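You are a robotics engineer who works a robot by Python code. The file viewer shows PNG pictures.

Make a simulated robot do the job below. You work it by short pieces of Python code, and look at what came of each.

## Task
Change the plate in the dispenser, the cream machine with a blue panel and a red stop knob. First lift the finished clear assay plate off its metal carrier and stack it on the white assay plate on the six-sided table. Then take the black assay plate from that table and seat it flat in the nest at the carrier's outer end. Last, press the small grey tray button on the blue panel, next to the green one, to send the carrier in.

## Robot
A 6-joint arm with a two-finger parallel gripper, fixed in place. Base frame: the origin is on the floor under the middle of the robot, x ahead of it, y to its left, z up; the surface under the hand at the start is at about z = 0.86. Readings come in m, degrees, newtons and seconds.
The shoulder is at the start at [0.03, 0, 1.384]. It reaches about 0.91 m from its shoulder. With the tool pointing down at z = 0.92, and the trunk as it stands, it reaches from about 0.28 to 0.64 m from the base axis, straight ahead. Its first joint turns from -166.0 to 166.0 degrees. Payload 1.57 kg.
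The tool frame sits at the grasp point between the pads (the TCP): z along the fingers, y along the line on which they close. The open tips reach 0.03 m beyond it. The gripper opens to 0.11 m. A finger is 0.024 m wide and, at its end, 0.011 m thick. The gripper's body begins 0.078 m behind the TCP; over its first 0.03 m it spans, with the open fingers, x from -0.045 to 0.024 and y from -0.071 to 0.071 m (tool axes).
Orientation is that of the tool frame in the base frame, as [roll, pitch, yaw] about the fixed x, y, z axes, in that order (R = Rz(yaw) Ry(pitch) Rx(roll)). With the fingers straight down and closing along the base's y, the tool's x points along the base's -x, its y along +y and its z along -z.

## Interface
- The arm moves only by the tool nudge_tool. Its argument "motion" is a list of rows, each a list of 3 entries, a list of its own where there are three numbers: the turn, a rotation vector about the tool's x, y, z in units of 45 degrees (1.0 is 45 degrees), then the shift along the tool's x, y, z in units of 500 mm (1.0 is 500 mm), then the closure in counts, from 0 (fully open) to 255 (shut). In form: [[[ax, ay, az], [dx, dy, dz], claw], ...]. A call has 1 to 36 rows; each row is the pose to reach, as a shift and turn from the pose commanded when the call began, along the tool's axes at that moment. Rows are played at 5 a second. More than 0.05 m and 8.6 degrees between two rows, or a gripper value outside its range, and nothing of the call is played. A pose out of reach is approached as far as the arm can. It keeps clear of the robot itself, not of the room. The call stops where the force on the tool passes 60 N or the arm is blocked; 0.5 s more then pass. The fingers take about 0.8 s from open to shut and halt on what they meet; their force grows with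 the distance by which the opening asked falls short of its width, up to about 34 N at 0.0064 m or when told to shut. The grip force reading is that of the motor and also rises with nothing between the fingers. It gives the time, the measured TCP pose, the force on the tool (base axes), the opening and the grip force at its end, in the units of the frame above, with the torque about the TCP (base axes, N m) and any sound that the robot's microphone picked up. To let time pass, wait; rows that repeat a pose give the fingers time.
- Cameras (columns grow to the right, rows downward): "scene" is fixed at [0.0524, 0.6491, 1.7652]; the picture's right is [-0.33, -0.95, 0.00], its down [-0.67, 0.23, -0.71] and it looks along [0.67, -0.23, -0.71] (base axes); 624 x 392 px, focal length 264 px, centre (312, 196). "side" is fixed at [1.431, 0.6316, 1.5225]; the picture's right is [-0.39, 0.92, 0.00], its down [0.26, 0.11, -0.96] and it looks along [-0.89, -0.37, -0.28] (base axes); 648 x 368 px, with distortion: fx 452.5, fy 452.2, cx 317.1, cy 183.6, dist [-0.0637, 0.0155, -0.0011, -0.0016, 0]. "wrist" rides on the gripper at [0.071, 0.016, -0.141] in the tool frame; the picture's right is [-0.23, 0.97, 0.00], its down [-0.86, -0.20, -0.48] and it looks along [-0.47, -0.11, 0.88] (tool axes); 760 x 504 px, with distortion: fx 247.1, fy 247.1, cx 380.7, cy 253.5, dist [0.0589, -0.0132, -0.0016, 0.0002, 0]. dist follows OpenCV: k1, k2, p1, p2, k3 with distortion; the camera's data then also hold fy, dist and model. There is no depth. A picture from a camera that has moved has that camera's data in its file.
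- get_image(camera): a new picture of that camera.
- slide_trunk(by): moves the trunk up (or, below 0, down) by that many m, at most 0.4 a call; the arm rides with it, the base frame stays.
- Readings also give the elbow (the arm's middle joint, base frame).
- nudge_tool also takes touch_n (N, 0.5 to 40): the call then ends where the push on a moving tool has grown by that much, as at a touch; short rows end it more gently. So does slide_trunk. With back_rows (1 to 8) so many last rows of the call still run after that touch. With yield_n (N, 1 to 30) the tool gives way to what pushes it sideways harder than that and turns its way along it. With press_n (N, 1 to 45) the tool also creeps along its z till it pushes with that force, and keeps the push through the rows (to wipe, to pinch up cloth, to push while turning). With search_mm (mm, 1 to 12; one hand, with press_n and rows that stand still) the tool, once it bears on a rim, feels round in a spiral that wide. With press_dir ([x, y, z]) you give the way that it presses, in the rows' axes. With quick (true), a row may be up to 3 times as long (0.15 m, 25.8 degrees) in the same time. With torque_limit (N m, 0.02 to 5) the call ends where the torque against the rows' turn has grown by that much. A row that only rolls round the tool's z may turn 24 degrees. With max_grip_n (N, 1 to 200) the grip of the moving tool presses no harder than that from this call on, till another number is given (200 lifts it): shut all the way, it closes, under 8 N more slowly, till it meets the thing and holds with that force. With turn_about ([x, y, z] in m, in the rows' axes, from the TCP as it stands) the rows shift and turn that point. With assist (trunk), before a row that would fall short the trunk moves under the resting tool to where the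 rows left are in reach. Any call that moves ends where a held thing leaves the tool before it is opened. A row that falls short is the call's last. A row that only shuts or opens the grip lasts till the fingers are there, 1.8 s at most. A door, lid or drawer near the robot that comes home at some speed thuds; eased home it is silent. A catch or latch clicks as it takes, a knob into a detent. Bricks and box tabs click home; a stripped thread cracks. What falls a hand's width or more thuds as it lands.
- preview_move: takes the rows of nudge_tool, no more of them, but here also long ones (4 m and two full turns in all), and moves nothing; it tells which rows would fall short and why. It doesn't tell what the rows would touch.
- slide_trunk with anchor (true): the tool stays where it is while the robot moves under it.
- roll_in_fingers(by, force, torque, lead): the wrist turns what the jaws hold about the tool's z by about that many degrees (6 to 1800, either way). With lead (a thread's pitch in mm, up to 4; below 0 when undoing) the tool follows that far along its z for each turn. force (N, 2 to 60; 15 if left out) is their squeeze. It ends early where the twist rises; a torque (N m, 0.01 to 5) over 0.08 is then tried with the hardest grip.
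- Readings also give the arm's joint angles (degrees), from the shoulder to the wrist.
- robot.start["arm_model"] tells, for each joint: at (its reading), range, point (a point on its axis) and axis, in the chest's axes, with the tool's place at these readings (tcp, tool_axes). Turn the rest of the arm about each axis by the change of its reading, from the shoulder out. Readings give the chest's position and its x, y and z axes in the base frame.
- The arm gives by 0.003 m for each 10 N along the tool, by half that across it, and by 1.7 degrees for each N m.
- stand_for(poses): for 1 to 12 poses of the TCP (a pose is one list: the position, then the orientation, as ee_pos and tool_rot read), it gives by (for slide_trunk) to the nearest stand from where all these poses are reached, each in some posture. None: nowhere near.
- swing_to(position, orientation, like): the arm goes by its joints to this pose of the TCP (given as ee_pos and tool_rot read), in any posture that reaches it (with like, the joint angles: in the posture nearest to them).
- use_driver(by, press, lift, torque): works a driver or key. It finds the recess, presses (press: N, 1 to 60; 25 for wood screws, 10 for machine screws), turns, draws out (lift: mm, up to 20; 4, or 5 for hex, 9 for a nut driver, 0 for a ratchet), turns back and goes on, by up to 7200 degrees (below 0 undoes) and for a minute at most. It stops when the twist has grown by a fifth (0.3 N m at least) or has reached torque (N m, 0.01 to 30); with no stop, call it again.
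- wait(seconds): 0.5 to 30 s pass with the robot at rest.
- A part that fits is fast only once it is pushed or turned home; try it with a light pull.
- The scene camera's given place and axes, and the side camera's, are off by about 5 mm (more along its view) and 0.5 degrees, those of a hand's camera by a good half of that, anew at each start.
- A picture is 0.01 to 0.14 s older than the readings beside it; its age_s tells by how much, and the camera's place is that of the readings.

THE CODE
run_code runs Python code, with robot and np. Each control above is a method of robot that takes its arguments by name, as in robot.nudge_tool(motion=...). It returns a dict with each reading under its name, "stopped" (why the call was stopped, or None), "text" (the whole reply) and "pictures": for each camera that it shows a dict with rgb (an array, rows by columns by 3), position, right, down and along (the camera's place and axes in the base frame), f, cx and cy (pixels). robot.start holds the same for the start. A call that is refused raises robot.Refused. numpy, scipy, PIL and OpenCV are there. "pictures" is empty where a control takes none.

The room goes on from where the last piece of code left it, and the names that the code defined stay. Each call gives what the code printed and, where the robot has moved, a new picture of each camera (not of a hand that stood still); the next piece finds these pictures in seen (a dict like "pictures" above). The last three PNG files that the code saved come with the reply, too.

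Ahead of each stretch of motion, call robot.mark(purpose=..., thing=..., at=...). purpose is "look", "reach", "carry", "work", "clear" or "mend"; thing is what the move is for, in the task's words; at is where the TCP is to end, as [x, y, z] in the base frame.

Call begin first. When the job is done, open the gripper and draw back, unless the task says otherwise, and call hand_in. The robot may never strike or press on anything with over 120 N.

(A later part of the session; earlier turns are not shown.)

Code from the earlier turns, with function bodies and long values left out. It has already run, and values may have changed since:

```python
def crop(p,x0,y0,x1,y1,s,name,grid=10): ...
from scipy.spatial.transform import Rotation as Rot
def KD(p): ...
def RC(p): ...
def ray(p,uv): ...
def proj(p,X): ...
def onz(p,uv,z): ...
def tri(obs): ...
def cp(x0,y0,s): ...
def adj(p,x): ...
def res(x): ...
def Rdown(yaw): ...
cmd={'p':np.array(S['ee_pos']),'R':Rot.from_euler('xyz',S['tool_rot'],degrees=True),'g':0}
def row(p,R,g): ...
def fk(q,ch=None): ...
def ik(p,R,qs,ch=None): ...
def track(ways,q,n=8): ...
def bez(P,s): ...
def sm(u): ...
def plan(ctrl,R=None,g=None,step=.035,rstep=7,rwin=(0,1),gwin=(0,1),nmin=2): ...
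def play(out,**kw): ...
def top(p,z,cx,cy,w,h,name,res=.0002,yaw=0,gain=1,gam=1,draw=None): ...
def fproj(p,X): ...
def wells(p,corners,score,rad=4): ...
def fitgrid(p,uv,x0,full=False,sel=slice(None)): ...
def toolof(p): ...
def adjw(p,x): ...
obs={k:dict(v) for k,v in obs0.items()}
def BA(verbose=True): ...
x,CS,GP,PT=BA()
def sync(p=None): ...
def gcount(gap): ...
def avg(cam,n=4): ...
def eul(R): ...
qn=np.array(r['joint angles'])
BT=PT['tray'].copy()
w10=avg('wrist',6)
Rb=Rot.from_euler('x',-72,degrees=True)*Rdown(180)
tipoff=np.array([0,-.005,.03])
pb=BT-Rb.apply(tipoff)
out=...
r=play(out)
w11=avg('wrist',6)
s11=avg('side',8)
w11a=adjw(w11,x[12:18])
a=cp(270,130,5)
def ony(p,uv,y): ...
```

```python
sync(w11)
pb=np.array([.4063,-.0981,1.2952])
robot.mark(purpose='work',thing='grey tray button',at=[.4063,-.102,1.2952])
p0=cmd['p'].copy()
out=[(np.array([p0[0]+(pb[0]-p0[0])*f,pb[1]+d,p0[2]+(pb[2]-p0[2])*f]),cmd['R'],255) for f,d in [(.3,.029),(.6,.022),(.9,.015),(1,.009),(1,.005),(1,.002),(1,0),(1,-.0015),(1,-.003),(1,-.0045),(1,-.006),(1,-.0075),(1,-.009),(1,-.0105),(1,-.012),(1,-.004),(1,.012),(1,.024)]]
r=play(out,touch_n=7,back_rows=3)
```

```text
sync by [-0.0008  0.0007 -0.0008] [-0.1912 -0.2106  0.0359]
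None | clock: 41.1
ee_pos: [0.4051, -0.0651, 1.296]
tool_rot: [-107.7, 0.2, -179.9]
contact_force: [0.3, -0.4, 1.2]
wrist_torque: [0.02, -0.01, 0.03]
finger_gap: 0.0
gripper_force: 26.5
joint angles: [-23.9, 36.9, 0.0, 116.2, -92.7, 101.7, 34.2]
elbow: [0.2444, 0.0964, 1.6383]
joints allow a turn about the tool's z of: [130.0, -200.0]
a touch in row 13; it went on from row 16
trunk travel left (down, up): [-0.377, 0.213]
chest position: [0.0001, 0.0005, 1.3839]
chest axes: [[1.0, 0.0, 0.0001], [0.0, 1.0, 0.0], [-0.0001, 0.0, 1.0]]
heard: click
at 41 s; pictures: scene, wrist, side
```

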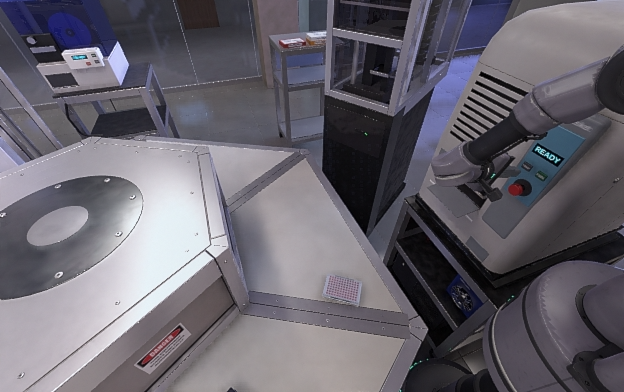

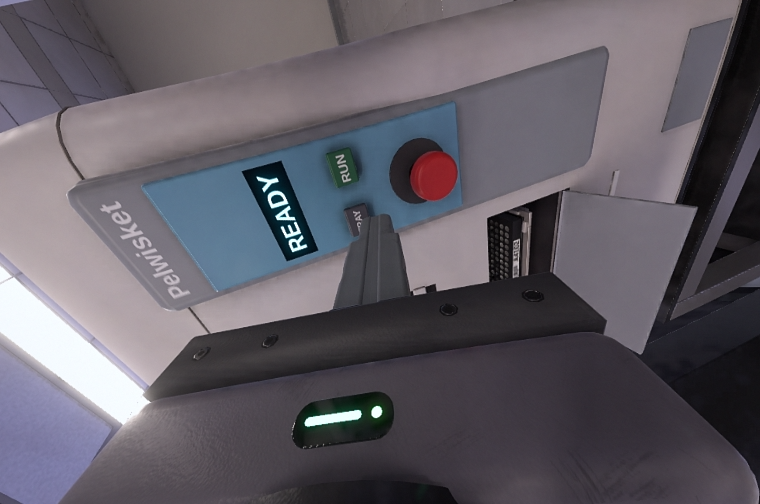

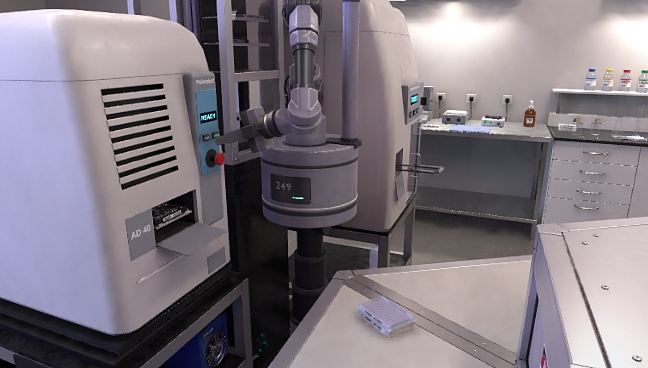

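```python
cmd['p']=np.array(r['ee_pos']);cmd['R']=Rot.from_euler('xyz',r['tool_rot'],degrees=True)
robot.mark(purpose='clear',thing='grey tray button',at=[.405,.06,1.335])
r=play(plan([[.405,0,1.31],[.405,.06,1.335]],None,0,step=.022,gwin=(.1,.8)))
w12=avg('wrist',6);s12=avg('side',8)
crop(s12,135,175,245,265,10,'a.png')
crop(s12,345,270,435,345,12,'b.png')
u=fproj(w12,[.52,-.17,1.11]).astype(int);print(u)
crop(w12,u[0]-60,u[1]-60,u[0]+70,u[1]+50,8,'c.png')
```

```text
None | clock: 43.6
ee_pos: [0.4062, 0.0614, 1.3346]
tool_rot: [-107.7, 0.2, -179.9]
contact_force: [-0.5, -0.4, 0.1]
wrist_torque: [-0.02, 0.01, 0.05]
finger_gap: 0.1095
gripper_force: 0.1
joint angles: [-37.8, 39.0, 0.0, 101.1, -91.3, 121.3, 17.8]
elbow: [0.2243, 0.1529, 1.6282]
joints allow a turn about the tool's z of: [150.0, -190.0]
trunk travel left (down, up): [-0.377, 0.213]
chest position: [0.0003, 0.0005, 1.3839]
chest axes: [[1.0, 0.0, 0.0], [0.0, 1.0, 0.0], [0.0, 0.0, 1.0]]
[474 212]
at 44 s; pictures: scene, wrist, side, a.png, b.png, c.png
```

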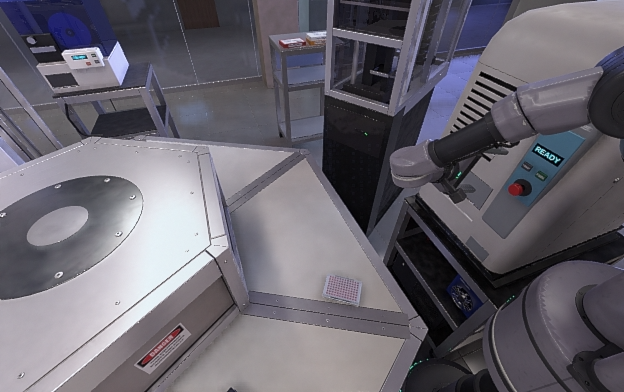

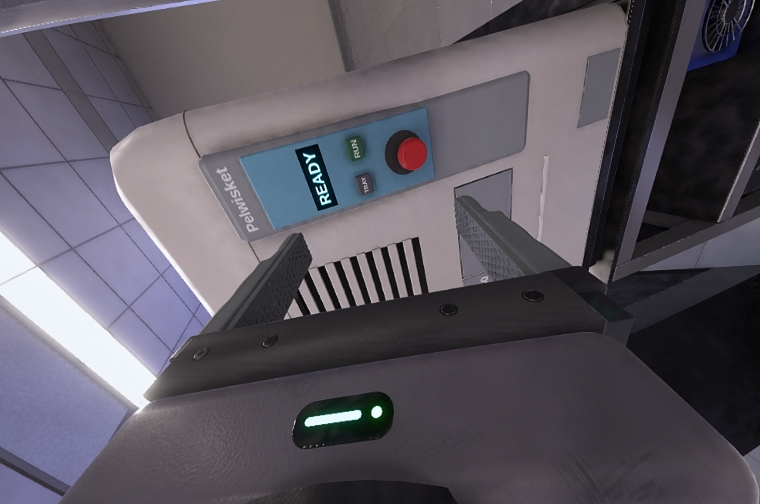

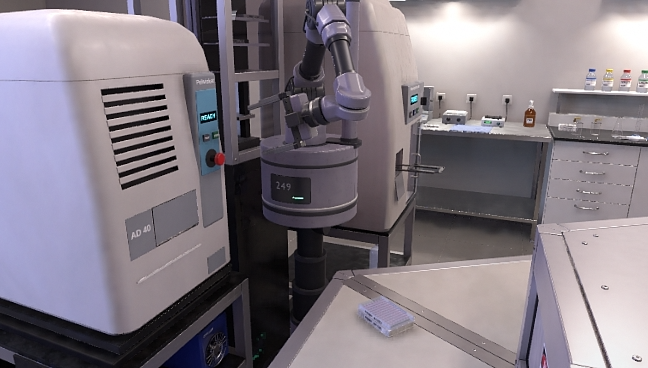

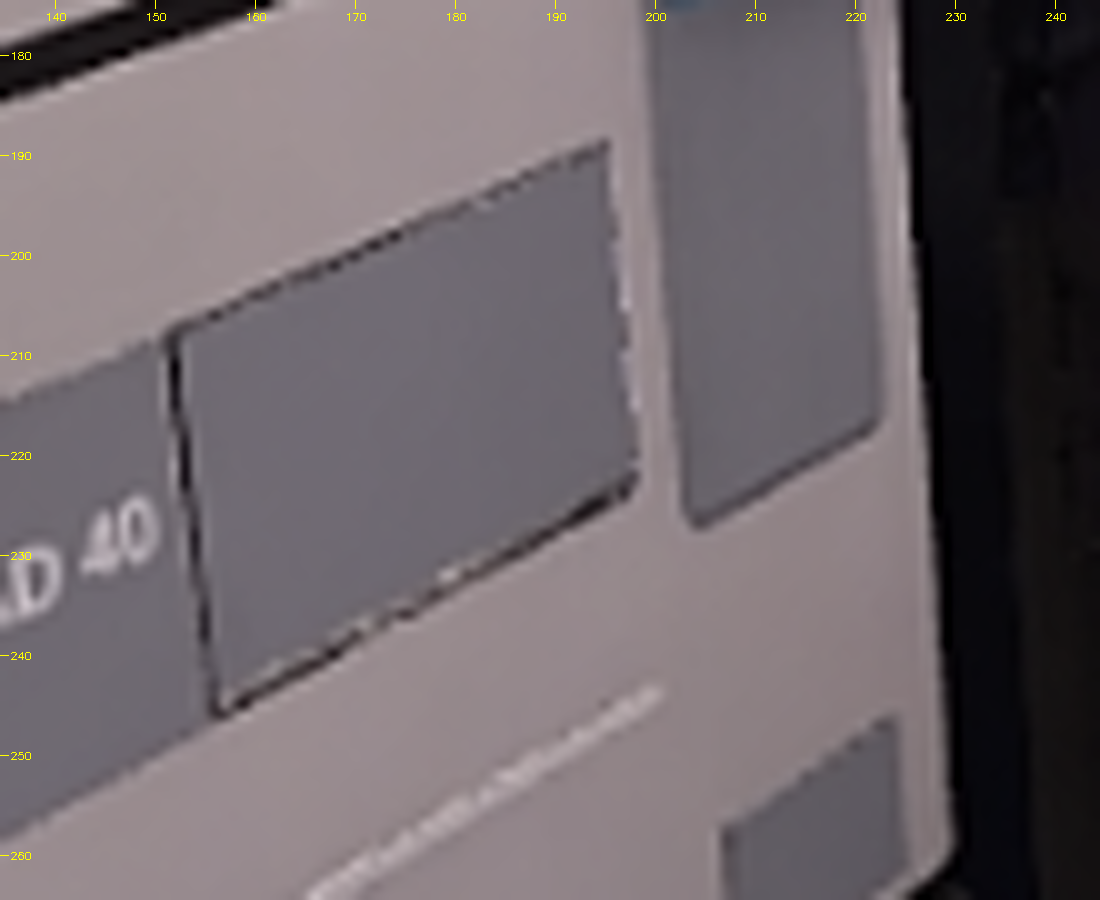

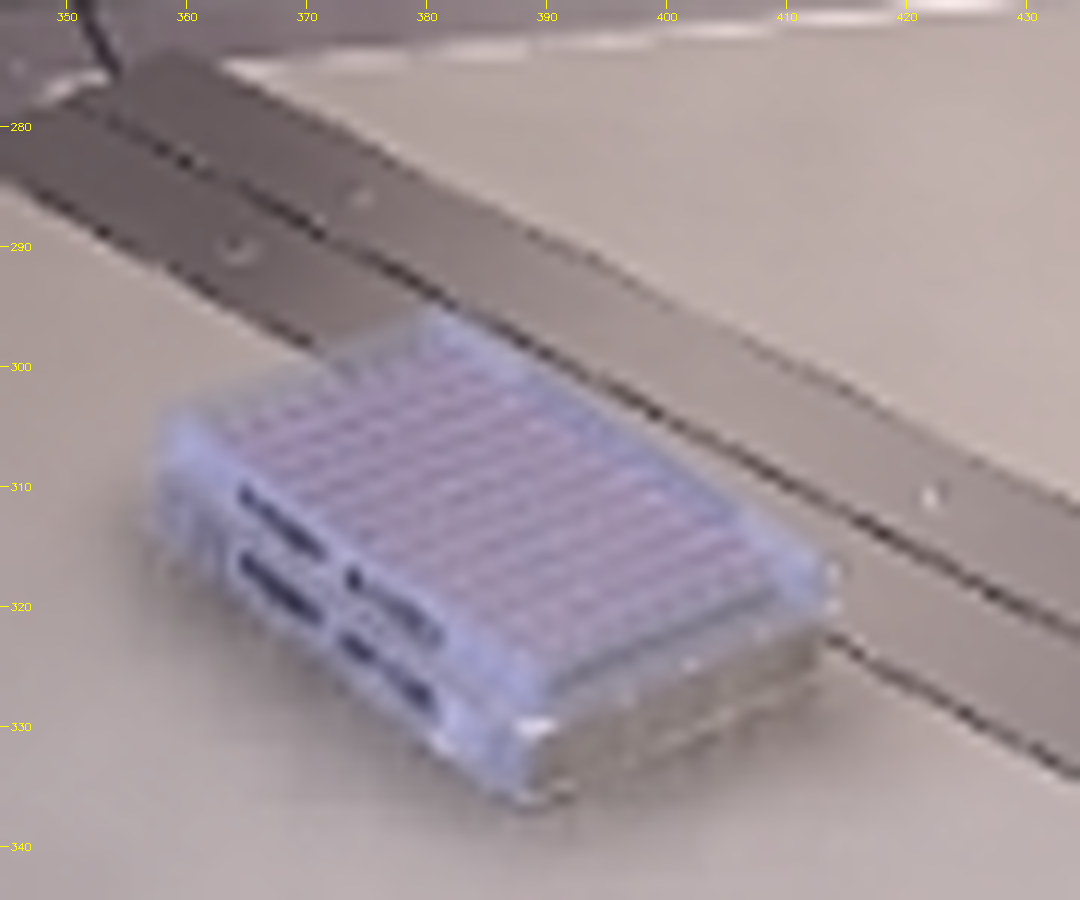

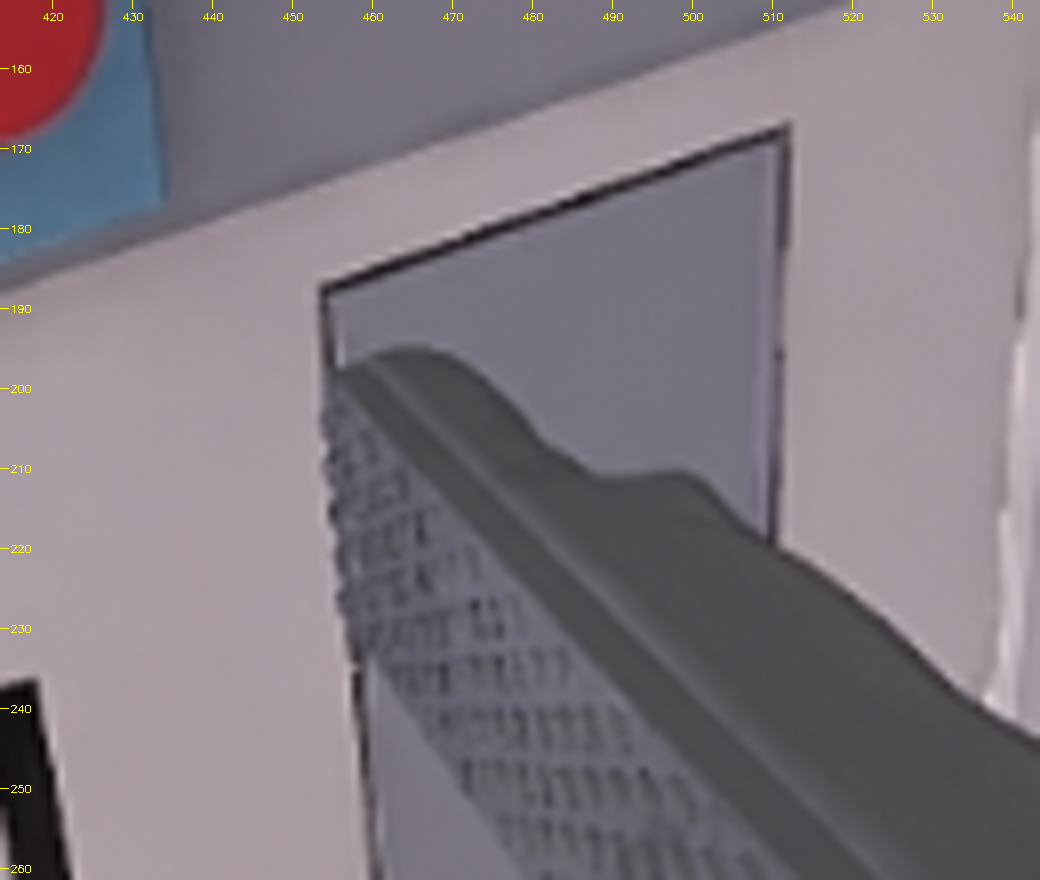

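Request:
hand_in()

```text
Handed in.
```

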